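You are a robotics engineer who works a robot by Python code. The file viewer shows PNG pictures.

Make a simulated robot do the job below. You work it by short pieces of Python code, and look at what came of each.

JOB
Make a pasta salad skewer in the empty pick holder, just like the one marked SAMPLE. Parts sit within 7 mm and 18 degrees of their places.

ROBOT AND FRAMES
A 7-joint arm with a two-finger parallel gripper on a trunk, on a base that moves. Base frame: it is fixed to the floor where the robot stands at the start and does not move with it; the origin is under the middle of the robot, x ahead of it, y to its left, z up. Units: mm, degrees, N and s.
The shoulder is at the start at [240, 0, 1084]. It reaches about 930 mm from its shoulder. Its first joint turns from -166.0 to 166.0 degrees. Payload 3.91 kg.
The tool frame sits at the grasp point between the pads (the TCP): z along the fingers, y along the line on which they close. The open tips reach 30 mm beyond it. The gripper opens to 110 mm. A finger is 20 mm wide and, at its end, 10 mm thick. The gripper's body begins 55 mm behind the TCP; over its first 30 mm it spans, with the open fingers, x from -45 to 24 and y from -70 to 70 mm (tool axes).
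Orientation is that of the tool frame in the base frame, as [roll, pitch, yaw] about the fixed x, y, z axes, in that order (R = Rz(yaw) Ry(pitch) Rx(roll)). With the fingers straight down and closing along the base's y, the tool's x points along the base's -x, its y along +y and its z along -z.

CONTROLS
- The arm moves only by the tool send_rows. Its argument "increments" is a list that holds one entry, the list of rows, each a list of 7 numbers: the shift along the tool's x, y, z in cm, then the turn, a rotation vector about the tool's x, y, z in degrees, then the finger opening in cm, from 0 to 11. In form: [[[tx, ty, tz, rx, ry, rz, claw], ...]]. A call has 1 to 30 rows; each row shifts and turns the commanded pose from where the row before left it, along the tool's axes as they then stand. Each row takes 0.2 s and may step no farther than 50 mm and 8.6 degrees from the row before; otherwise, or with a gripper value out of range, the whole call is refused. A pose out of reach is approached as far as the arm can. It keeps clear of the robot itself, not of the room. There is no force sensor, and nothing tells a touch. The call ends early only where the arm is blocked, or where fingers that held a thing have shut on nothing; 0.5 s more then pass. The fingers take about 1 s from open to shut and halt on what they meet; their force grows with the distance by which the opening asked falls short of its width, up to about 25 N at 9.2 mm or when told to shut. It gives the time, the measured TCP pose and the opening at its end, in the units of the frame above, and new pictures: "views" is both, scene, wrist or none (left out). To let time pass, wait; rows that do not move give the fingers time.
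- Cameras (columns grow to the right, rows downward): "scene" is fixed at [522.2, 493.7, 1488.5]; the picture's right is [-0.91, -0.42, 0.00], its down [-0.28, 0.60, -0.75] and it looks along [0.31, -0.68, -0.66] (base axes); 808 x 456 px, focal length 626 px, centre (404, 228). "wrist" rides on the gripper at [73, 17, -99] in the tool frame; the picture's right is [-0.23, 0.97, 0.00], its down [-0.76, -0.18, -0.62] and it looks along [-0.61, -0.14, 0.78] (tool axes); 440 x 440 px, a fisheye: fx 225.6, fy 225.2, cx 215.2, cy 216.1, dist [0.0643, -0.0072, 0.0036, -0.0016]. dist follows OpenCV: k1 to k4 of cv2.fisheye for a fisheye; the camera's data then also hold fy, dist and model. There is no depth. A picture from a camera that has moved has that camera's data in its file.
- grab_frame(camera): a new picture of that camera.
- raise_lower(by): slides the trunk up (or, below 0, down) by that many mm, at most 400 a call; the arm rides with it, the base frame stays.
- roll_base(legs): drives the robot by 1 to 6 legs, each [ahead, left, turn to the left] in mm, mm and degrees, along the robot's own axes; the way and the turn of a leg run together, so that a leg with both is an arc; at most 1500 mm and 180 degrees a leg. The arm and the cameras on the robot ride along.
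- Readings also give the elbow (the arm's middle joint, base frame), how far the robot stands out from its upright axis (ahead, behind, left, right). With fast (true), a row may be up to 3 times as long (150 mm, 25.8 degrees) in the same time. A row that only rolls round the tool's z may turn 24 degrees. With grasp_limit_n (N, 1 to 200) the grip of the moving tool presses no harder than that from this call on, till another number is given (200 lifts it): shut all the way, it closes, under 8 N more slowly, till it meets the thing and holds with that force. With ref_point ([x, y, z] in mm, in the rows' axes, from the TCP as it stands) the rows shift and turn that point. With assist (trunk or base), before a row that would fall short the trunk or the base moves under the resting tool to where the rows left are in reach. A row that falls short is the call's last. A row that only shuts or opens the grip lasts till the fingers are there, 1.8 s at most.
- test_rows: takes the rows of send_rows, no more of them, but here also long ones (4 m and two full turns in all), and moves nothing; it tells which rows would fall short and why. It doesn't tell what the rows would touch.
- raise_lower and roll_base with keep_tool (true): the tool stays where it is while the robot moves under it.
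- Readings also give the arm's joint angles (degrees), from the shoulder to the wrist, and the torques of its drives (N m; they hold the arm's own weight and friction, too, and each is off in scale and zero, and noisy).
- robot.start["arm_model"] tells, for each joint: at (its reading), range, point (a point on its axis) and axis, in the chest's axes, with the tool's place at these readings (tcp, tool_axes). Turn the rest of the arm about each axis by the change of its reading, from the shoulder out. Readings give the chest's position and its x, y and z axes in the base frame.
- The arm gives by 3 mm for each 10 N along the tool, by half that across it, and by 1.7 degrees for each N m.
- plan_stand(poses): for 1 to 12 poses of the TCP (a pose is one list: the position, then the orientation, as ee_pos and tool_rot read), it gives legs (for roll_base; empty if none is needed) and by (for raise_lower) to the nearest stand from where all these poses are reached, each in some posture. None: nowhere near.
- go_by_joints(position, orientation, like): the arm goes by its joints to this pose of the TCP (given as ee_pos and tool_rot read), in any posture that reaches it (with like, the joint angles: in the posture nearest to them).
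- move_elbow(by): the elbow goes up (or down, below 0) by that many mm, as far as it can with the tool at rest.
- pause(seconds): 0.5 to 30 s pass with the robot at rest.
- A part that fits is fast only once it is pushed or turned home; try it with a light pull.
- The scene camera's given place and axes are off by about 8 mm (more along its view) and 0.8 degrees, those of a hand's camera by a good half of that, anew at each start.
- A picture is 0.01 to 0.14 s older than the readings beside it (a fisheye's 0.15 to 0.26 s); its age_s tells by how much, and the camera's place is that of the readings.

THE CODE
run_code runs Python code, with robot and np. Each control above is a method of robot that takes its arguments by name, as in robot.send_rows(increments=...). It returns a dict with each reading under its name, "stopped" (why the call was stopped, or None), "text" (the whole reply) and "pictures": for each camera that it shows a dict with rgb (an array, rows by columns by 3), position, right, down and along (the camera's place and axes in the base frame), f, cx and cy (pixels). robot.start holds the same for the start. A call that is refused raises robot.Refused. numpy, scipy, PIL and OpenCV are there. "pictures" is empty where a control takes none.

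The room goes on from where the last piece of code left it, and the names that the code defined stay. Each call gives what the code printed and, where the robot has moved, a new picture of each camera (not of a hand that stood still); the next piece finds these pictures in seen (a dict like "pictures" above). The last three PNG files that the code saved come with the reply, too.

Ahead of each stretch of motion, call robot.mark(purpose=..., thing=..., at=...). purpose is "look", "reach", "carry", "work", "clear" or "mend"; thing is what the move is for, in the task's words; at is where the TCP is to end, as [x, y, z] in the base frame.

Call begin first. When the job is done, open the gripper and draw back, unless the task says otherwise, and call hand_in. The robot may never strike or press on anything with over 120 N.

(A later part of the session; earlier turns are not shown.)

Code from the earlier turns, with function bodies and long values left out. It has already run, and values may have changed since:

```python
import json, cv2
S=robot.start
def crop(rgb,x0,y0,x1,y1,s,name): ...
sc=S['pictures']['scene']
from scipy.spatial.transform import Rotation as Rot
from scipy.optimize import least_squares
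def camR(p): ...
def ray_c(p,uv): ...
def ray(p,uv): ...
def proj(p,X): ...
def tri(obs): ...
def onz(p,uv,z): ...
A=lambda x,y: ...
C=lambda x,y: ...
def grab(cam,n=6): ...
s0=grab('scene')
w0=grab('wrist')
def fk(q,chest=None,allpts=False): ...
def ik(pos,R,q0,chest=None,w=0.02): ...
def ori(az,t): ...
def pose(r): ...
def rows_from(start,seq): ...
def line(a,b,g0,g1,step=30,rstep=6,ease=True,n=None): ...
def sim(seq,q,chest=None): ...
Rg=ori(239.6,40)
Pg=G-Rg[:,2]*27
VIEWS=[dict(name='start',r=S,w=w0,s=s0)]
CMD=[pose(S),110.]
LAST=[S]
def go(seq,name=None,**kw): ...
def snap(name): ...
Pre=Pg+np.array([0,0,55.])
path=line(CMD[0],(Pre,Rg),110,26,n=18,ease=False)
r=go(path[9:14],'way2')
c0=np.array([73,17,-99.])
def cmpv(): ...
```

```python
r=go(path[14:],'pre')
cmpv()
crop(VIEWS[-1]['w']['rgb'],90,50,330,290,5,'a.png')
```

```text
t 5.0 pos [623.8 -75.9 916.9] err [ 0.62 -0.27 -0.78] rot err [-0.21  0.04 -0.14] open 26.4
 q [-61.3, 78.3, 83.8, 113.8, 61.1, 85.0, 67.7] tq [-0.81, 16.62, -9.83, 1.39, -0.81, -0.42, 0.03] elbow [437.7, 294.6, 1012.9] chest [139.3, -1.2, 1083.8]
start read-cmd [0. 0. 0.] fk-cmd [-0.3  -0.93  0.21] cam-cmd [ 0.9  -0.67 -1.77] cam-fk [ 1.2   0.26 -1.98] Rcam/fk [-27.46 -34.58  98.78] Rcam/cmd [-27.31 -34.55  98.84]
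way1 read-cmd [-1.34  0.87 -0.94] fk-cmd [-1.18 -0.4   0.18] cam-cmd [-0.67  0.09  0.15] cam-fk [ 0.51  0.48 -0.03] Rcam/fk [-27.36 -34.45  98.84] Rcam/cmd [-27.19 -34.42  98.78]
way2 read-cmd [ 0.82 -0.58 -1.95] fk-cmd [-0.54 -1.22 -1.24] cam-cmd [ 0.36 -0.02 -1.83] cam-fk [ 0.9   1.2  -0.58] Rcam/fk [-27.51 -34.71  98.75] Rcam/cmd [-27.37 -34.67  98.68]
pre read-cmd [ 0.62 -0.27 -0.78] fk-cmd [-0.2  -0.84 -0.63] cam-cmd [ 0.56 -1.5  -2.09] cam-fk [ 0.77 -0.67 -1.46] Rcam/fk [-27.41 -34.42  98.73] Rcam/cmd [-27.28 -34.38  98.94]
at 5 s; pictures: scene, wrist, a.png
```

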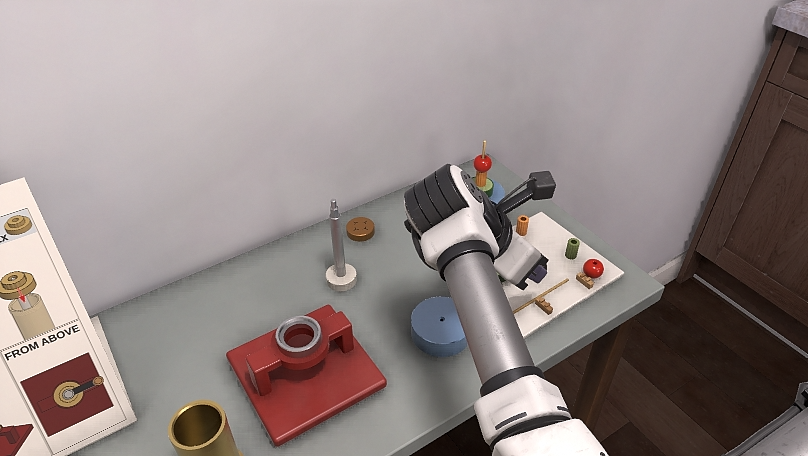

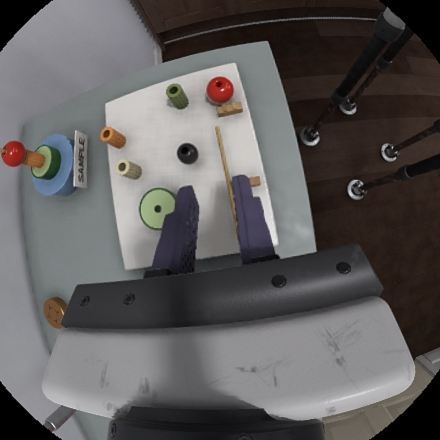

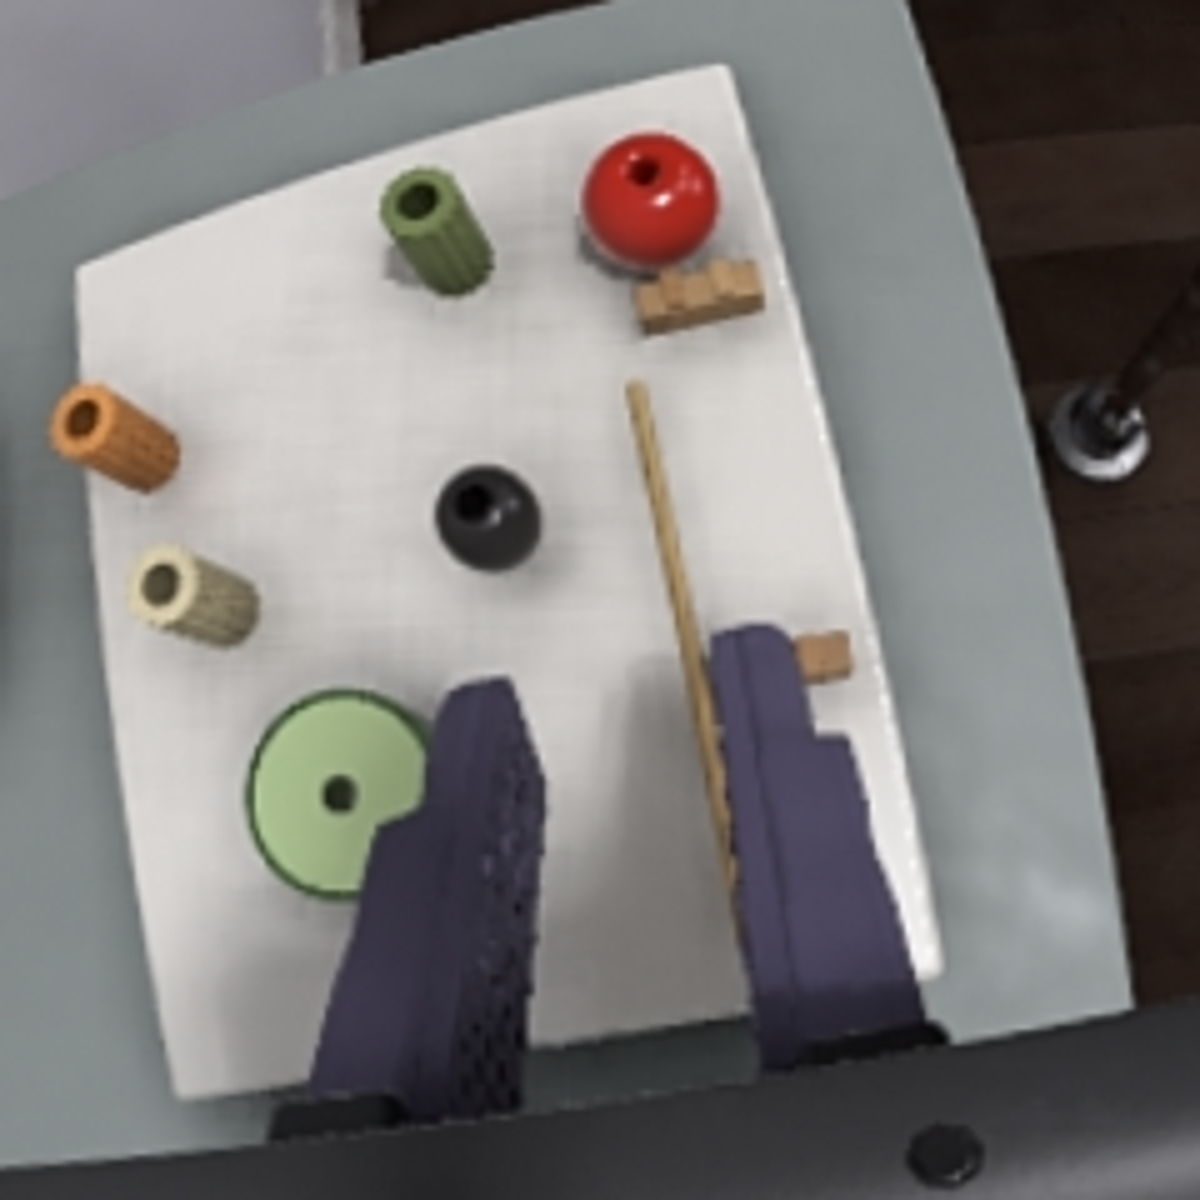

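```python
from scipy import ndimage as ndi
def cp(x0,y0,s): return lambda x,y:np.array([x0+x/s-.5,y0+y/s-.5])
Rc0=Rot.from_matrix([pose(V['r'])[1].T@camR(V['w']) for V in VIEWS]).mean().as_matrix()
def est_pose(V):
    p,R=pose(V['r']);w=V['w'];pf,Rf=fk(V['r']['joint angles'],V['r']['chest position'])
    Rm=Rot.from_matrix([R,Rf,camR(w)@Rc0.T]).mean().as_matrix()
    pc=w['position']-Rm@c0
    return (p+pc+2*(pf+FKB))/4,Rm
FKB=np.mean([(pose(V['r'])[0]+V['w']['position']-pose(V['r'])[1]@c0)/2-fk(V['r']['joint angles'],V['r']['chest position'])[0] for V in VIEWS],0);print(FKB)
OBS={}
def addobs(v,f,d):
    for k,xy in d.items(): OBS[(v,k)]=f(*xy)
addobs('scene',cp(400,125,5),dict(hole=(209,970),cuc=(482,700),orange=(617,468),beige=(548,551),green=(870,583),tom=(975,690),olive=(704,686),pickA=(527,962),pickB=(845,771),bc1=(1122,737),bc2=(597,1075),bc3=(706,432),bc4=(195,705),stom=(414,193),tomc=(968,717),stip=(424,80)))
addobs(0,cp(230,90,6),dict(hole=(926,605),cuc=(632,579),orange=(376,627),green=(427,393),tom=(501,260),olive=(594,452),pickA=(817,435),pickB=(551,312),bc1=(386,113),bc2=(882,352),bc3=(175,579),stom=(289,931),tomc=(490,248)))
addobs(1,cp(110,80,5),dict(orange=(457,810),beige=(593,882),green=(609,574),olive=(768,747),tom=(752,472),bc1=(716,285),bc2=(1142,822),fL=(268,560),fR=(768,455),fLb=(310,652)))
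addobs(2,cp(110,80,5),dict(orange=(130,631),green=(379,377),tom=(577,304),olive=(511,649),cuc=(457,895),pickB=(610,481),bc1=(607,125),bc3=(45,443),tomc=(584,313),fL=(345,541),fR=(683,469),fLb=(385,645)))
addobs(2,cp(20,180,9),dict(stom=(352,597),stip=(98,688)))
addobs(3,cp(90,50,5),dict(orange=(84,417),beige=(160,583),green=(417,200),tom=(644,171),olive=(472,502),cuc=(339,793),pickB=(635,381),bc1=(729,64),bc3=(77,268),bc4=(178,1101),bc2=(943,974),tomc=(651,200),fL=(510,678),fR=(711,634),fLb=(546,782)))
addobs(0,cp(230,90,6),dict(fR=(385,452),fRb=(385,575)))
def wcam(ps,he):
    p,R=ps;Rc=R@Rot.from_rotvec(np.radians(he[3:])).as_matrix()@Rc0
    c={k:w0[k] for k in ('f','fy','cx','cy','dist','model')}
    c.update(position=p+R@(c0+he[:3]),right=Rc[:,0],down=Rc[:,1],along=Rc[:,2]);return c
def scam(se):
    Rc=Rot.from_rotvec(np.radians(se[3:])).as_matrix()@Rot.from_matrix(camR(sc)).as_matrix()
    c={k:sc[k] for k in ('f','cx','cy')};c.update(position=sc['position']+se[:3],right=Rc[:,0],down=Rc[:,1],along=Rc[:,2]);return c
I3=(np.zeros(3),np.eye(3))
SIG={'pickA':.5,'pickB':.5,'stip':.5,'bc1':.5,'bc2':.5,'bc3':.5,'bc4':.5}
def BA(verbose=True):
    global HE,SE,PT,POS,FT,SC,WT
    names=sorted({k for v,k in OBS if k not in('fL','fR','fLb','fRb')});nv=len(VIEWS)
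    P0=[est_pose(V) for V in VIEWS]
    def cam0(v): return scam(np.zeros(6)) if v=='scene' else wcam(P0[v],np.zeros(6))
    X0=np.array([tri([(cam0(v),uv) for (v,k),uv in OBS.items() if k==n])[0] for n in names])
    def unpack(x):
        he,se,ft=x[:6],x[6:12],x[12:16];d=x[16:16+6*nv].reshape(nv,6);X=dict(zip(names,x[16+6*nv:].reshape(-1,3)))
        ps=[(P0[i][0]+d[i,:3],Rot.from_rotvec(np.radians(d[i,3:])).as_matrix()@P0[i][1]) for i in range(nv)]
        return he,se,ft,d,X,ps
    def f(x,show=False):
        he,se,ft,d,X,ps=unpack(x);cams={i:wcam(ps[i],he) for i in range(nv)};cams['scene']=scam(se);ct=wcam(I3,he);res=[]
        for (v,k),uv in OBS.items():
            if k in X: e=proj(cams[v],X[k])-uv;s=SIG.get(k,.25)
            else:
                o=VIEWS[v]['r']['opening']/2+ft[2]
                e=proj(ct,[ft[3]+ft[0]*(-1 if k[-1]=='b' else 1),o*(1 if k[1]=='R' else -1),ft[1]])-uv;s=1. if k[-1]=='b' else .4
            if show and np.linalg.norm(e)>.5: print(v,k,e)
            res+=list(e/s)
        zb=np.array([X[k][2] for k in('bc1','bc2','bc3','bc4')]);zp=np.array([X[k][2] for k in('orange','green','beige')])
        return np.r_[res,he[:3]/3,he[3:]/.4,se[:3]/6,se[3:]/.6,(d[:,:3]/.4).ravel(),(d[:,3:]/.07).ravel(),(zb-zb.mean())/.3,(zp-zp.mean())/.2,(ft[1]-30)/1,ft[2]/1,ft[3]/1]
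    x0=np.r_[np.zeros(12),7,30,0,0,np.zeros(6*nv),X0.ravel()]
    r=least_squares(f,x0,loss='soft_l1',f_scale=2);HE,SE,FT,d,PT,POS=unpack(r.x);SC=scam(SE);WT=wcam(I3,HE)
    sd=np.sqrt(np.diag(np.linalg.inv(r.jac.T@r.jac)))
    if verbose:
        f(r.x,True);print('cost',r.cost,len(r.fun),'HE',HE,sd[:6],'\nSE',SE,'FT',FT,sd[12:16]);print(d)
        for i,n in enumerate(names): print(n,PT[n],sd[16+6*nv+3*i:][:3])
BA()
crop(w0['rgb'],70,185,170,295,10,'a.png')
```

```text
[ 0.71  0.58 -0.78]
scene bc2 [-0.7  -0.02]
1 fLb [-0.16  0.7 ]
2 fR [-0.35  0.36]
2 fLb [-0.22 -0.95]
3 bc1 [-0.55 -0.07]
3 bc2 [ 0.32 -0.42]
3 fLb [-0.18 -0.83]
0 fRb [0.99 1.14]
cost 29.88245969088785 186 HE [ 7.02  2.11 -3.45 -0.28  0.27  0.27] [1.15 0.4  1.23 0.13 0.16 0.14] 
SE [  0.53   4.88 -10.2    0.47  -0.17  -0.08] FT [ 8.64 29.96  0.75 -0.17] [0.26 0.93 0.22 0.81]
[[-0.17  0.23 -0.11  0.01  0.03  0.05]
 [ 0.75 -0.62  0.22 -0.04 -0.07 -0.03]
 [-0.53 -0.02 -0.13  0.02  0.03 -0.14]
 [ 0.06  0.28  0.05 -0.    0.    0.1 ]]
bc1 [ 498.94 -205.78  823.97] [0.65 0.72 1.29]
bc2 [602.63 -25.42 823.99] [0.72 0.97 1.31]
bc3 [ 644.72 -289.68  823.96] [0.99 0.97 1.31]
bc4 [ 748.55 -108.64  823.95] [1.15 1.07 1.32]
beige [ 667.3  -183.04  852.92] [0.82 0.75 1.23]
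cuc [ 668.51 -128.92  839.8 ] [0.79 0.78 1.37]
green [ 577.98 -207.88  852.96] [0.65 0.62 1.2 ]
hole [701.12  -0.29 845.19] [0.97 1.16 1.58]
olive [ 610.83 -150.74  848.75] [0.65 0.69 1.28]
orange [ 659.48 -227.26  852.9 ] [0.85 0.72 1.22]
pickA [629.51 -51.53 827.9 ] [0.93 1.21 1.7 ]
pickB [ 569.07 -156.55  827.17] [0.66 0.78 1.48]
stip [ 744.19 -271.38  943.6 ] [1.59 1.52 1.68]
stom [ 744.59 -272.63  900.53] [1.2  0.89 1.38]
tom [ 541.11 -181.52  848.35] [0.58 0.63 1.19]
tomc [ 541.12 -181.32  837.78] [0.59 0.66 1.23]
at 5 s; pictures: a.png
```

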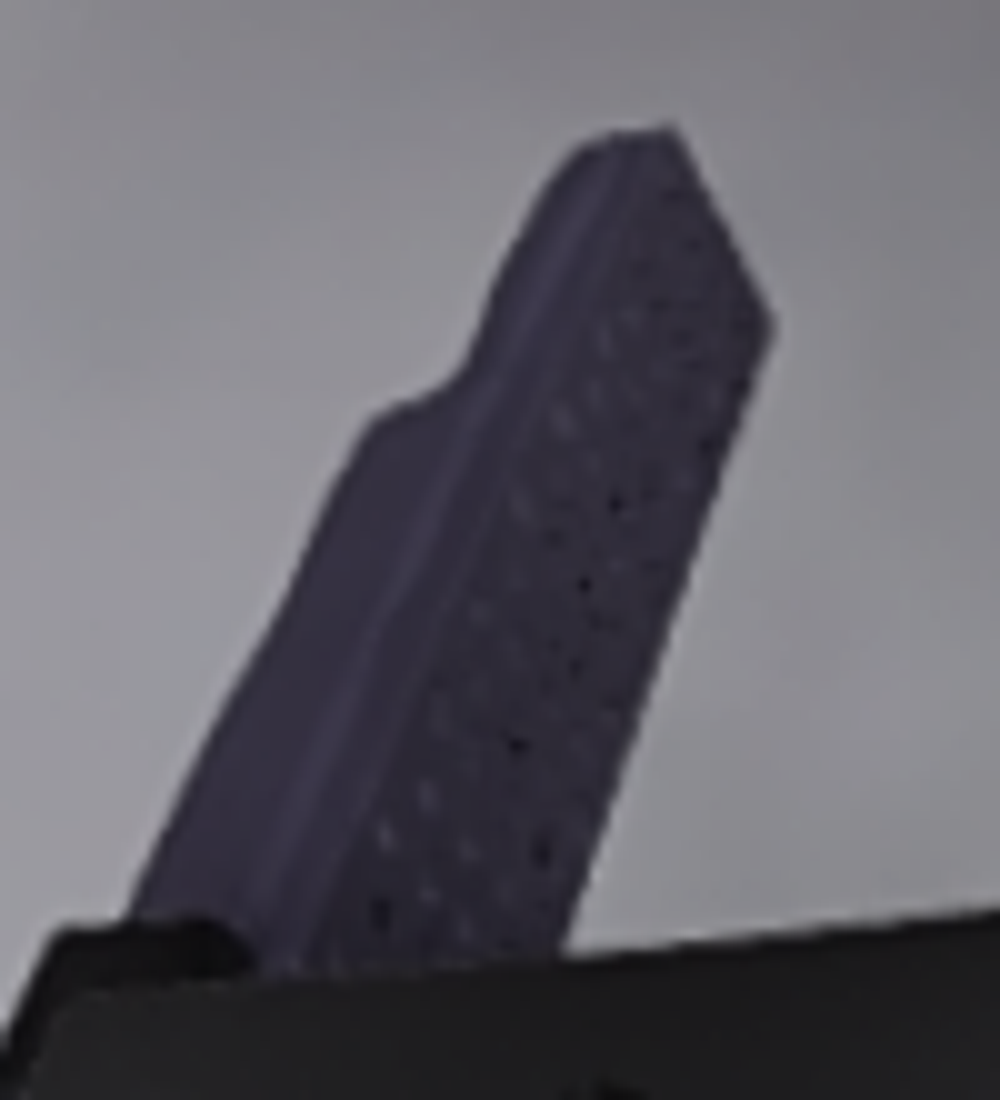

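```python
addobs(0,cp(70,185,10),dict(fL=(674,120),fLb=(778,322)));OBS.pop((0,'fRb'))
def samp(img,uv):
    uv=np.asarray(uv);return np.stack([ndi.map_coordinates(img[...,c],[uv[...,1],uv[...,0]],order=3,mode='nearest') for c in range(3)],-1)
def ridge(img,a,b,fn,half=5,n=20,rng=(0.05,.95)):
    a,b=np.array(a),np.array(b);d=(b-a)/np.linalg.norm(b-a);nn=np.array([-d[1],d[0]]);ts=np.linspace(-half,half,int(half*8)+1)
    cs=a+np.linspace(*rng,n)[:,None]*(b-a);pr=fn(samp(img,cs[:,None]+ts[None,:,None]*nn));out=[];wd=[]
    for c,y in zip(cs,pr):
        y=y-np.linspace(y[:4].mean(),y[-4:].mean(),len(y));w=np.clip(y-.3*y.max(),0,.4*y.max());out.append(c+nn*(w@ts)/w.sum());wd.append((y>.5*y.max()).sum()/4)
    return np.array(out),np.array(wd)
BA(False);print(HE,FT,PT['pickA'],PT['pickB'],PT['bc1'],PT['cuc'],PT['orange'])
c3=wcam(POS[3],HE);f3=cp(90,50,5)
uv,wd=ridge(VIEWS[3]['w']['avg'],f3(635,381),f3(688,630),lambda c:-c[...,2],half=4.5,n=12,rng=(.08,.9))
X=np.array([onz(c3,u,827.2) for u in uv]);d=np.linalg.svd(X-X.mean(0))[2][0];print(X.mean(0),np.degrees(np.arctan2(d[1],d[0])),wd)
uv,wd=ridge(s0['avg'],OBS[('scene','pickA')],OBS[('scene','pickB')],lambda c:-c[...,2],half=4,n=20)
uv=np.r_[uv[:7],uv[13:]]
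X2=np.array([onz(SC,u,827.2) for u in uv]);d2=np.linalg.svd(X2-X2.mean(0))[2][0];print(X2.mean(0),np.degrees(np.arctan2(d2[1],d2[0])),wd)
PA=onz(SC,OBS[('scene','pickA')],827.2);u=d2*np.sign(-d2[1]);nrm=np.array([-u[1],u[0],0])
print('A',PA,'lat',(X-PA)@nrm,(X2-PA)@nrm,'len',(PT['pickB']-PA)@u)
for xy in[(850,632),(852,676)]:
    b=onz(c3,f3(*xy),834);print('block',(b-PA)@u,(b-PA)@nrm)
b=onz(SC,cp(495,265,13)(520,500),825);print('block foot',(b-PA)@u,(b-PA)@nrm)
```

```text
[ 7.22  2.17 -3.49 -0.19  0.22  0.17] [ 9.   29.99  0.76 -0.5 ] [629.52 -51.39 827.6 ] [ 569.18 -156.58  826.98] [ 499.09 -205.99  823.77] [ 668.69 -128.7   839.64] [ 659.83 -227.15  852.78]
[ 583.18 -132.91  827.2 ] 60.207553961989525 [4.25 4.   4.   4.25 4.   4.   4.   4.   4.25 4.   3.75 4.25]
[ 599.48 -102.98  827.2 ] -120.05893230843786 [3.   3.   2.75 3.5  3.   3.25 3.   2.75 2.75 2.5  1.25 3.5  2.25 2.25 3.   3.   2.75 2.75 2.25 3.  ]
A [629.47 -51.66 827.2 ] lat [0.66 0.86 0.6  0.64 0.82 0.57 0.61 0.67 0.52 0.66 0.64 0.39] [-0.21 -0.12 -0.29 -0.5  -0.3  -0.15 -0.16 -0.22 -0.33 -0.35 -0.15 -0.16 -0.17 -0.39] len 121.00140878931165
block 58.1568194450924 -30.373622496292533
block 49.808006008364146 -28.9977235459859
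block foot 51.23839641757491 -3.9440380600745866
at 5 s; pictures: none, as the robot has not moved
```

```python
Rg=ori(240.1,39);corner=np.array([-9.2,0,30.])
Gc=PA+26*u+0.6*nrm;Gc[2]=825
Pg=Gc-Rg@corner;print(Pg)
Z=np.array([0,0,1.])
robot.mark(purpose='reach',thing='pick',at=[float(x) for x in Pg])
r=go(line(CMD[0],(Pg+8*Z,Rg),26,20,step=18),'low')
crop(VIEWS[-1]['w']['rgb'],40,10,330,290,4,'a.png')
```

```text
[622.81 -64.3  854.1 ]
t 6.2 pos [623.4 -62.  861.2] err [ 0.59  2.3  -0.9 ] rot err [-0.39  0.32 -0.26] open 19.9
 q [-63.7, 75.5, 90.1, 113.1, 66.1, 82.7, 71.9] tq [-1.29, 15.92, -9.81, 2.34, -0.64, -0.45, 0.07] elbow [426.1, 297.0, 994.0] chest [139.3, -1.1, 1083.8]
at 6 s; pictures: scene, wrist, a.png
```

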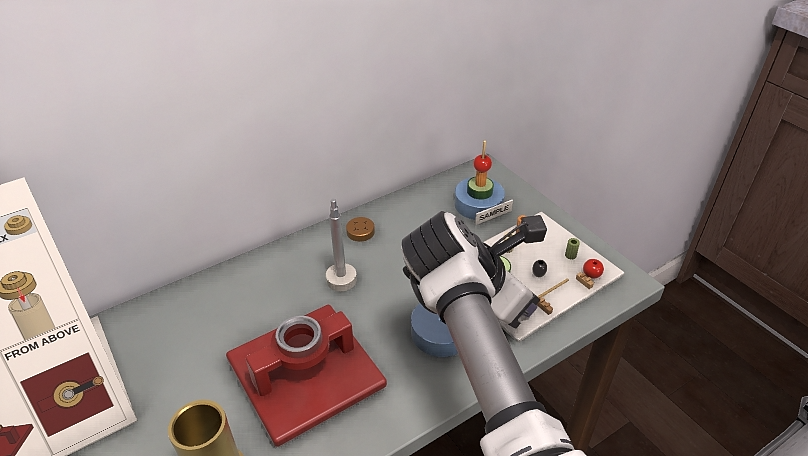

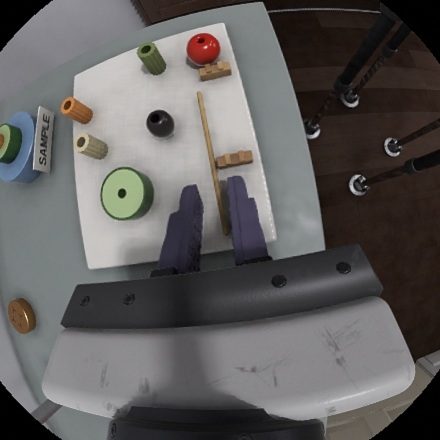

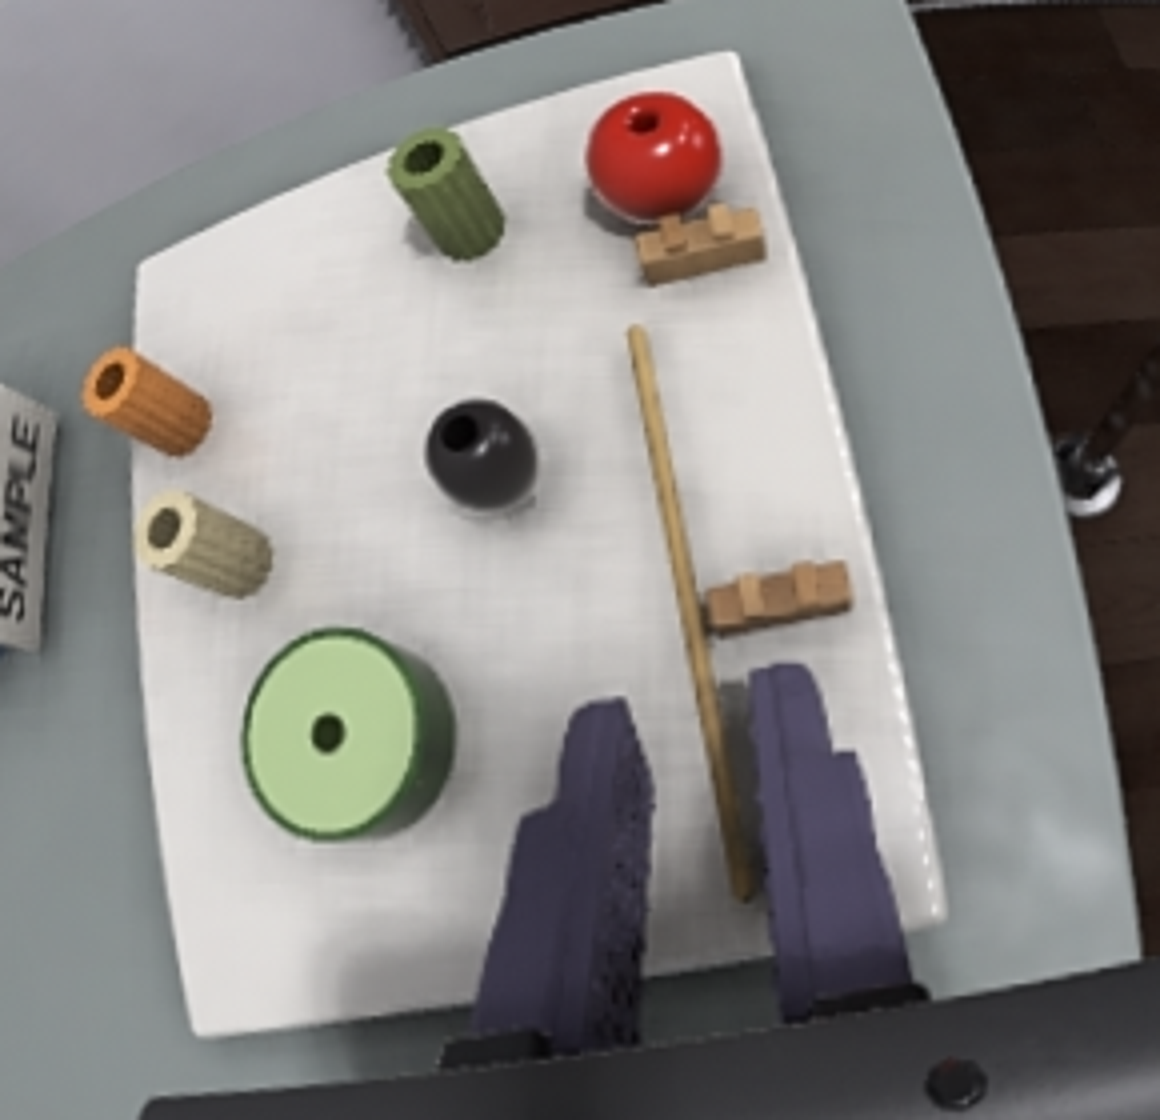

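```python
addobs(4,cp(40,10,4),dict(orange=(110,382),beige=(164,527),green=(424,158),tom=(644,121),olive=(459,432),cuc=(328,733),pickB=(635,324),pickA=(746,903),bc1=(738,51),bc3=(137,265),bc4=(194,1038),bc2=(948,920),tomc=(654,157),fL=(625,697),fR=(749,672),fLb=(656,792)))
BA();cmpv()
def tool(i,X): return POS[i][1].T@(X-POS[i][0])
c4=wcam(POS[4],HE)
uv,wd=ridge(VIEWS[4]['w']['avg'],OBS[(4,'pickB')],OBS[(4,'pickA')],lambda c:(c[...,0]-c[...,2]),half=6,n=20)
X=np.array([onz(c4,q,827.) for q in uv]);print(np.array([tool(4,x)[1] for x in X]),wd)
print('corner',POS[4][0]+POS[4][1]@corner,'target',Gc,'pose-cmd',POS[4][0]-CMD[0][0], 'tool y',POS[4][1][:,1]*100)
```

```text
scene bc2 [-0.75 -0.05]
1 fLb [0.24 1.62]
2 bc1 [0.55 0.1 ]
2 fR [-0.4   0.38]
3 bc2 [ 0.15 -0.54]
0 fL [-0.13  0.67]
0 fLb [-0.59 -0.13]
4 bc1 [-0.59 -0.19]
4 fLb [-0.37 -2.18]
cost 48.69129451439281 226 HE [ 7.22  2.27 -3.87 -0.13  0.27  0.09] [1.04 0.34 1.13 0.12 0.14 0.13] 
SE [-2.68  8.23 -7.71  0.51 -0.23  0.13] FT [ 9.23 29.67  0.76 -0.63] [0.24 0.95 0.17 0.81]
[[-0.17  0.08 -0.03  0.    0.01  0.03]
 [ 0.62 -0.7   0.17 -0.04 -0.06 -0.05]
 [-0.54  0.26 -0.43  0.05  0.04 -0.16]
 [ 0.15  0.95 -0.48  0.04 -0.02  0.06]
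 [-0.01 -0.53  1.35 -0.05  0.04  0.05]]
bc1 [ 498.69 -205.9   822.33] [0.59 0.7  1.18]
bc2 [602.55 -24.45 822.35] [0.58 0.89 1.22]
bc3 [ 645.87 -290.11  822.4 ] [0.89 0.94 1.2 ]
bc4 [ 749.74 -107.95  822.34] [1.   0.96 1.22]
beige [ 668.04 -182.78  851.47] [0.73 0.73 1.13]
cuc [ 669.16 -128.21  838.26] [0.7  0.76 1.28]
green [ 578.31 -207.91  851.44] [0.6 0.6 1.1]
hole [701.52   0.86 843.34] [0.85 1.13 1.5 ]
olive [ 611.22 -150.37  847.28] [0.58 0.68 1.17]
orange [ 660.51 -227.14  851.38] [0.77 0.69 1.12]
pickA [629.42 -51.47 825.69] [0.65 0.88 1.57]
pickB [ 569.18 -156.42  825.9 ] [0.58 0.76 1.35]
stip [ 745.57 -271.04  943.  ] [1.54 1.5  1.6 ]
stom [ 746.02 -272.33  899.62] [1.12 0.85 1.27]
tom [ 541.09 -181.52  846.96] [0.53 0.62 1.09]
tomc [ 541.19 -181.38  835.99] [0.53 0.65 1.13]
start read-cmd [0. 0. 0.] fk-cmd [-0.3  -0.93  0.21] cam-cmd [ 0.9  -0.67 -1.77] cam-fk [ 1.2   0.26 -1.98] Rcam/fk [-27.46 -34.58  98.78] Rcam/cmd [-27.31 -34.55  98.84]
way1 read-cmd [-1.34  0.87 -0.94] fk-cmd [-1.18 -0.4   0.18] cam-cmd [-0.67  0.09  0.15] cam-fk [ 0.51  0.48 -0.03] Rcam/fk [-27.36 -34.45  98.84] Rcam/cmd [-27.19 -34.42  98.78]
way2 read-cmd [ 0.82 -0.58 -1.95] fk-cmd [-0.54 -1.22 -1.24] cam-cmd [ 0.36 -0.02 -1.83] cam-fk [ 0.9   1.2  -0.58] Rcam/fk [-27.51 -34.71  98.75] Rcam/cmd [-27.37 -34.67  98.68]
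pre read-cmd [ 0.62 -0.27 -0.78] fk-cmd [-0.2  -0.84 -0.63] cam-cmd [ 0.56 -1.5  -2.09] cam-fk [ 0.77 -0.67 -1.46] Rcam/fk [-27.41 -34.42  98.73] Rcam/cmd [-27.28 -34.38  98.94]
low read-cmd [ 0.59  2.3  -0.9 ] fk-cmd [-0.14  0.16 -0.25] cam-cmd [ 0.91  1.19 -1.75] cam-fk [ 1.05  1.04 -1.5 ] Rcam/fk [-27.42 -34.47  98.84] Rcam/cmd [-27.15 -34.11  99.05]
[0.43 0.47 0.47 0.53 0.57 0.53 0.54 0.52 0.49 0.34 0.35 0.79 0.66 0.73 0.71 0.78 0.86 0.76 0.91 1.03] [4.25 4.75 4.75 4.5  4.5  4.75 4.75 4.75 4.75 3.75 4.   5.   4.75 4.75 5.   5.   5.   5.   5.5  5.5 ]
corner [617.46 -73.9  833.27] target [616.96 -74.46 825.  ] pose-cmd [0.68 0.74 0.17] tool y [-86.54  50.11   0.11]
at 6 s; pictures: none, as the robot has not moved
```

```python
Pg=CMD[0][0]-10.8*Z+0.6*Rg[:,1]
robot.mark(purpose='reach',thing='pick',at=[float(x) for x in Pg])
r=go(line(CMD[0],(Pg,Rg),20,14,n=3),'touch')
crop(VIEWS[-1]['w']['rgb'],40,10,330,290,4,'a.png')
```

```text
t 7.0 pos [621.7 -63.  858.4] err [-0.59  1.    7.1 ] rot err [-0.51  0.12 -0.27] open 14.5
 q [-63.9, 75.1, 90.6, 113.1, 66.5, 82.5, 72.4] tq [-0.69, 13.2, -3.83, 0.23, 1.8, -0.43, 0.2] elbow [424.3, 298.1, 992.1] chest [138.4, 0.4, 1083.3]
at 7 s; pictures: scene, wrist, a.png
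```

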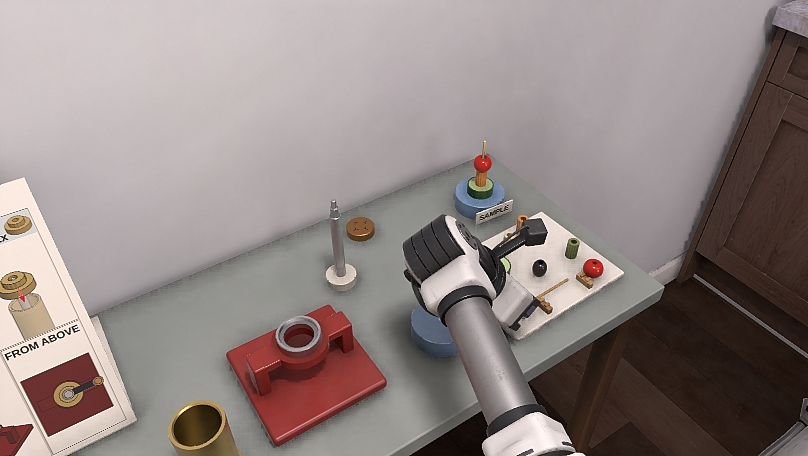

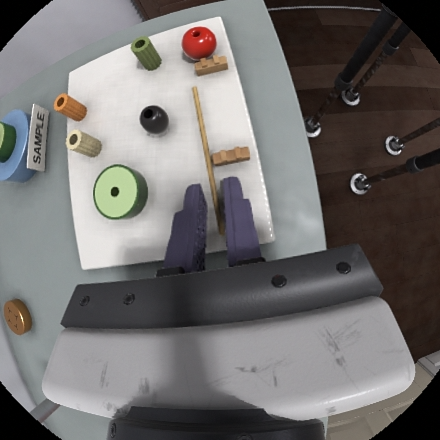

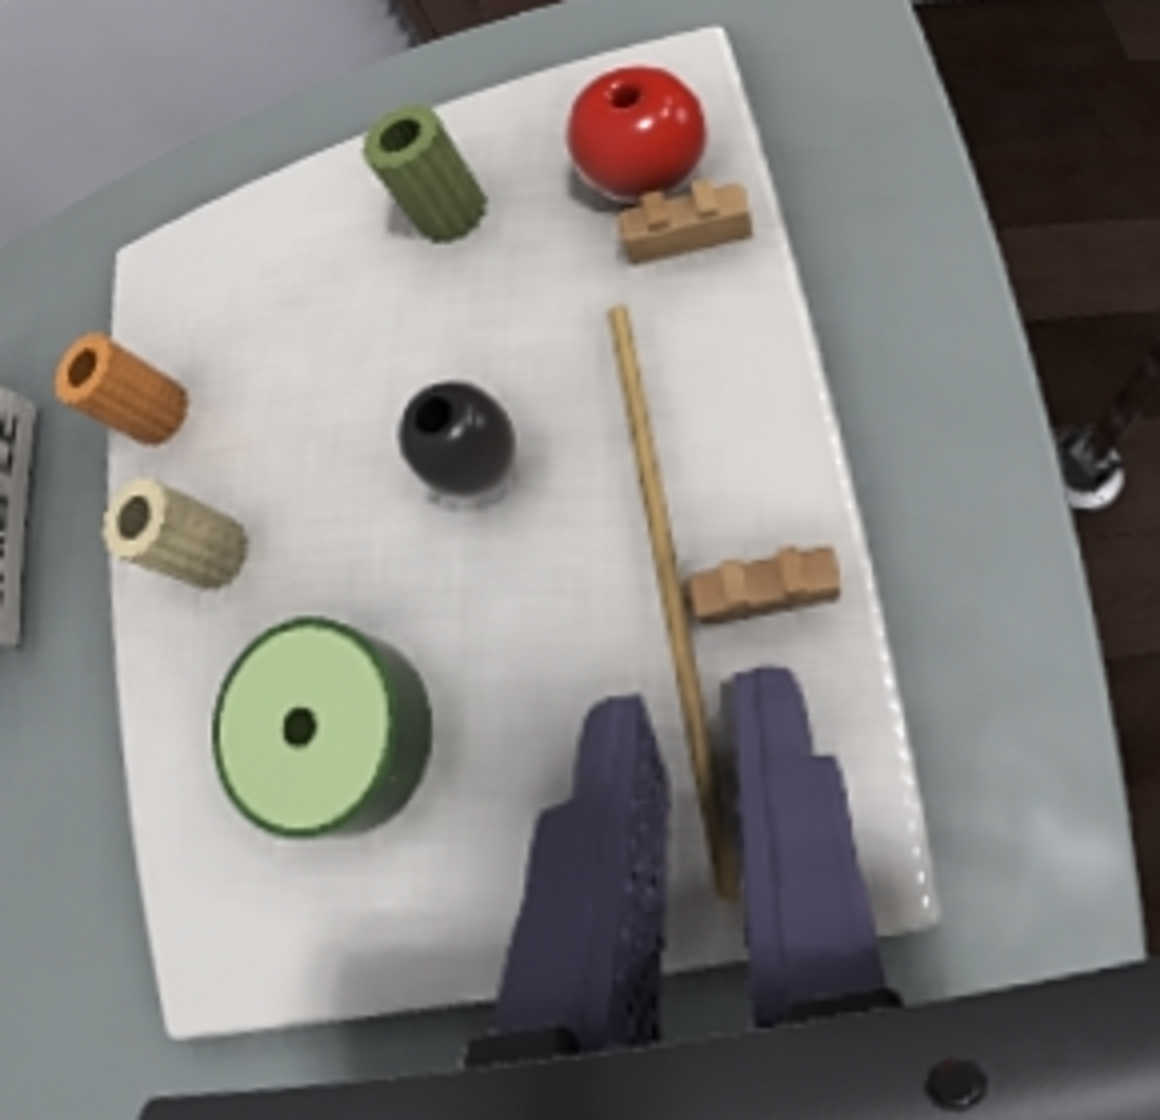

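```python
print(r['text'])
f5=cp(40,10,4)
o5={k:f5(*v) for k,v in dict(orange=(82,368),beige=(133,517),green=(400,135),tom=(625,95),olive=(432,413),cuc=(299,726),pickB=(617,305),bc1=(723,26),bc3=(117,252),bc4=(170,1041),bc2=(941,927),tomc=(637,133)).items()}
def pnp(o,ps0,sp=30,sr=5,PTS=None):
    PTS=PTS or PT
    mk=lambda x:(ps0[0]+x[:3],Rot.from_rotvec(np.radians(x[3:])).as_matrix()@ps0[1])
    def f(x):
        c=wcam(mk(x),HE);return np.r_[np.concatenate([(proj(c,PTS[k])-v)/SIG.get(k,.25) for k,v in o.items()]),x[:3]/sp,x[3:]/sr]
    q=least_squares(f,np.zeros(6));return mk(q.x),q.x,q.cost
ps5,x,c=pnp(o5,POS[4]);print('moved from low',x,c,'corner',ps5[0]+ps5[1]@corner)
print('est',est_pose(VIEWS[5])[0]-est_pose(VIEWS[4])[0])
def jac(q,pt):
    q=np.array(q);p,R=fk(q);J=[]
    for i in range(7):
        d=np.zeros(7);d[i]=.01;p2,R2=fk(q+d)
        J.append(np.r_[(p2+R2@pt-p-R@pt)/1000,Rot.from_matrix(R2@R.T).as_rotvec()]/np.radians(.01))
    return np.array(J)
dt=np.array(r['joint torques'])-VIEWS[4]['r']['joint torques']
for nm,pt in [('tip',corner),('body',np.array([-45,0,-55.])),('bodyside',np.array([-45,-40,-55.]))]:
    J=jac(r['joint angles'],pt)[:,:3];F=np.linalg.lstsq(J,-dt,rcond=None)[0];print(nm,F,J@F+dt)
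```

```text
time: 7.0
ee_pos: [621.7, -63.0, 858.4]
tool_rot: [-179.8, -39.5, -120.3]
opening: 14.5
joint angles: [-63.9, 75.1, 90.6, 113.1, 66.5, 82.5, 72.4]
joint torques: [-0.69, 13.2, -3.83, 0.23, 1.8, -0.43, 0.2]
elbow: [424.3, 298.1, 992.1]
joints allow a turn about the tool's z of: [100.0, -290.0]
trunk travel left (down, up): [-599.0, 84.0]
robot x, y, heading: [-0.6, -1.9, -0.0]
stands out: [747.0, 340.0, 372.0, 340.0]
chest position: [138.4, 0.4, 1083.3]
chest axes: [[1.0, 0.0002, 0.0012], [-0.0002, 1.0, -0.0003], [-0.0012, 0.0003, 1.0]]
moved from low [-1.62  1.77 -7.43 -0.04 -0.29  0.13] 6.161821171521323 corner [616.01 -72.16 825.82]
est [-1.72  0.58 -4.53]
tip [-2.64  2.76 18.91] [-0.25 -0.5  -0.12 -0.15 -0.18  0.08  0.1 ]
body [-4.2   0.94 18.24] [ 0.22  0.37  0.11  0.4   1.01  0.21 -0.05]
bodyside [-5.13  1.72 16.96] [-0.06  0.15  0.1   0.56  1.26 -0.06  0.36]
at 7 s; pictures: none, as the robot has not moved
```

```python
Pg=CMD[0][0]+3.0*Z
robot.mark(purpose='reach',thing='pick',at=[float(x) for x in Pg])
r=go([(Pg,Rg,14)],'ease')
def force(r,r0,pt):
    dt=np.array(r['joint torques'])-r0['joint torques'];J=jac(r['joint angles'],pt)[:,:3];w=np.array([1,1,1,1.5,3,3,3.])
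    F=np.linalg.lstsq(J*w[:,None],-dt*w,rcond=None)[0];return F,J@F+dt
print(force(r,VIEWS[4]['r'],corner))
def track(Va,Vb,o,win=15):
    a=cv2.cvtColor(Va['rgb'],cv2.COLOR_RGB2GRAY);b=cv2.cvtColor(Vb['rgb'],cv2.COLOR_RGB2GRAY)
    p=np.array(list(o.values()),np.float32)[:,None];q,st,e=cv2.calcOpticalFlowPyrLK(a,b,p,None,winSize=(win,win),maxLevel=2)
    return {k:q[i,0].astype(float) for i,k in enumerate(o) if st[i]}
o6=track(VIEWS[5]['w'],VIEWS[6]['w'],o5);ps6,x,c=pnp(o6,ps5);print(x,c)
w=grab('wrist');print(pnp(track(VIEWS[5]['w'],w,o5),ps5)[1],w['age_s'],[V['w']['sd'] for V in VIEWS])
print([ps6[1].T@(PT[k]-ps6[0]) for k in('pickA','pickB')])
```

```text
t 7.4 pos [621.8 -63.  858.4] err [-0.49  1.    4.1 ] rot err [-0.47  0.18 -0.24] open 14.5
 q [-63.9, 75.1, 90.5, 113.1, 66.4, 82.6, 72.3] tq [-0.48, 14.95, -7.07, 1.51, 0.75, -0.59, 0.07] elbow [421.8, 298.0, 990.6] chest [138.7, 0.2, 1082.8]
(array([-1.7 ,  1.82,  9.35]), array([ 0.25,  0.19, -0.18,  0.17,  0.09,  0.03, -0.02]))
[ 0.17  0.21 -0.17 -0.32  0.12 -0.04] 5.389708408694555
[ 0.09  0.17 -0.14 -0.3   0.12 -0.02] 0.196 [np.float64(2.848025019757827), np.float64(4.611846635147565), np.float64(2.7794425435217627), np.float64(1.6880511797086208), np.float64(4.571413694881282), np.float64(4.575776951611353), np.float64(5.246206409214797)]
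[array([-28.1 ,  -1.22,  14.34]), array([65.12, -1.49, 91.51])]
at 7 s; pictures: scene, wrist
```

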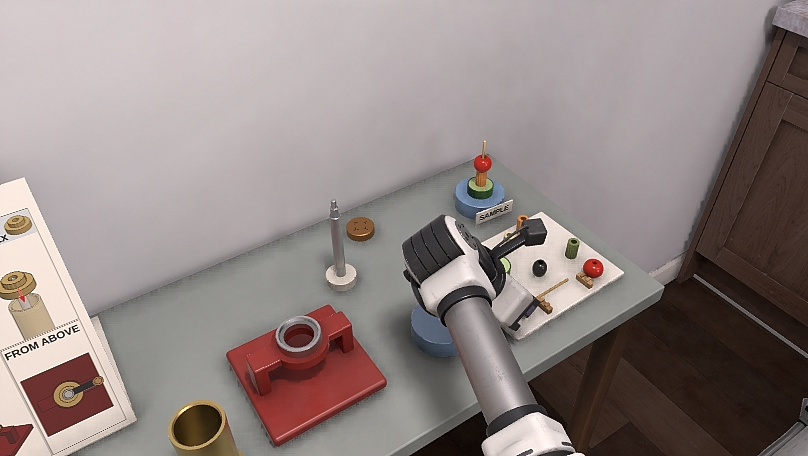

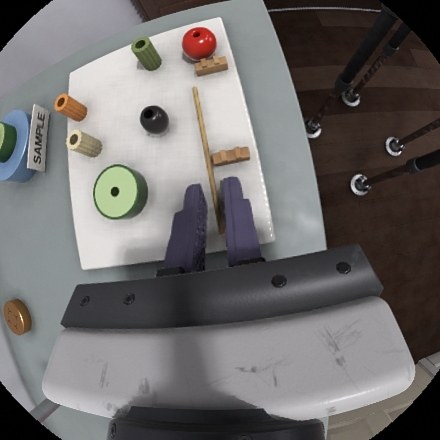

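```python
r=robot.pause(seconds=0.5);LAST[0]=r;print(r['text'])
wold=VIEWS[6]['w'];VIEWS.pop();snap('ease')
o6=track(VIEWS[5]['w'],VIEWS[6]['w'],o5);print(pnp(o6,ps5)[1])
crop(VIEWS[-1]['w']['rgb'],40,10,330,290,4,'a.png')
for V in VIEWS:
    p,R=pose(V['r']);pf,Rf=fk(V['r']['joint angles']);cm=V.get('cmd',pose(S))
    print(V['name'],V['r']['time'],'read-fk',p-pf,'cam-fk',V['w']['position']-R@c0-pf,'cmd-fk',cm[0]-pf,V['r']['chest axes'][2])
```

```text
time: 7.9
ee_pos: [621.8, -63.1, 858.5]
tool_rot: [-179.9, -39.4, -120.1]
opening: 14.5
joint angles: [-63.9, 75.2, 90.5, 113.1, 66.5, 82.5, 72.3]
joint torques: [-0.5, 14.73, -6.73, 1.51, 0.71, -0.68, 0.14]
elbow: [426.1, 295.4, 991.0]
trunk travel left (down, up): [-599.0, 84.0]
robot x, y, heading: [-0.6, -1.9, -0.0]
stands out: [747.0, 340.0, 372.0, 340.0]
chest position: [138.7, 0.3, 1082.9]
chest axes: [[1.0, 0.0, 0.0008], [0.0, 1.0, -0.0002], [-0.0008, 0.0002, 1.0]]
[ 0.04  0.05 -0.09 -0.13  0.12  0.  ]
start 0.0 read-fk [ 0.3   0.93 -0.21] cam-fk [ 1.2   0.26 -1.98] cmd-fk [ 0.3   0.93 -0.21] [0.0, 0.0, 1.0]
way1 2.3 read-fk [-0.26  1.26 -1.42] cam-fk [ 0.41  0.48 -0.33] cmd-fk [ 1.08  0.4  -0.48] [-0.0002, 0.0, 1.0]
way2 3.8 read-fk [ 1.37  0.44 -1.11] cam-fk [ 0.9   1.   -0.98] cmd-fk [0.54 1.02 0.84] [0.0, -0.0002, 1.0]
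pre 5.0 read-fk [ 0.82  0.47 -0.55] cam-fk [ 0.77 -0.77 -1.86] cmd-fk [0.2  0.74 0.23] [0.0, -0.0001, 1.0]
low 6.2 read-fk [ 0.73  2.14 -1.06] cam-fk [ 1.05  1.04 -1.9 ] cmd-fk [ 0.14 -0.16 -0.15] [0.0, 0.0, 1.0]
touch 7.0 read-fk [-0.06  1.02  0.78] cam-fk [ 0.48  1.07 -2.3 ] cmd-fk [ 0.53  0.03 -6.31] [-0.0012, 0.0003, 1.0]
ease 7.9 read-fk [-0.51  0.57  0.06] cam-fk [ 0.23  0.31 -1.65] cmd-fk [-0.02 -0.33 -4.14] [-0.0008, 0.0002, 1.0]
at 8 s; pictures: scene, wrist, a.png
```

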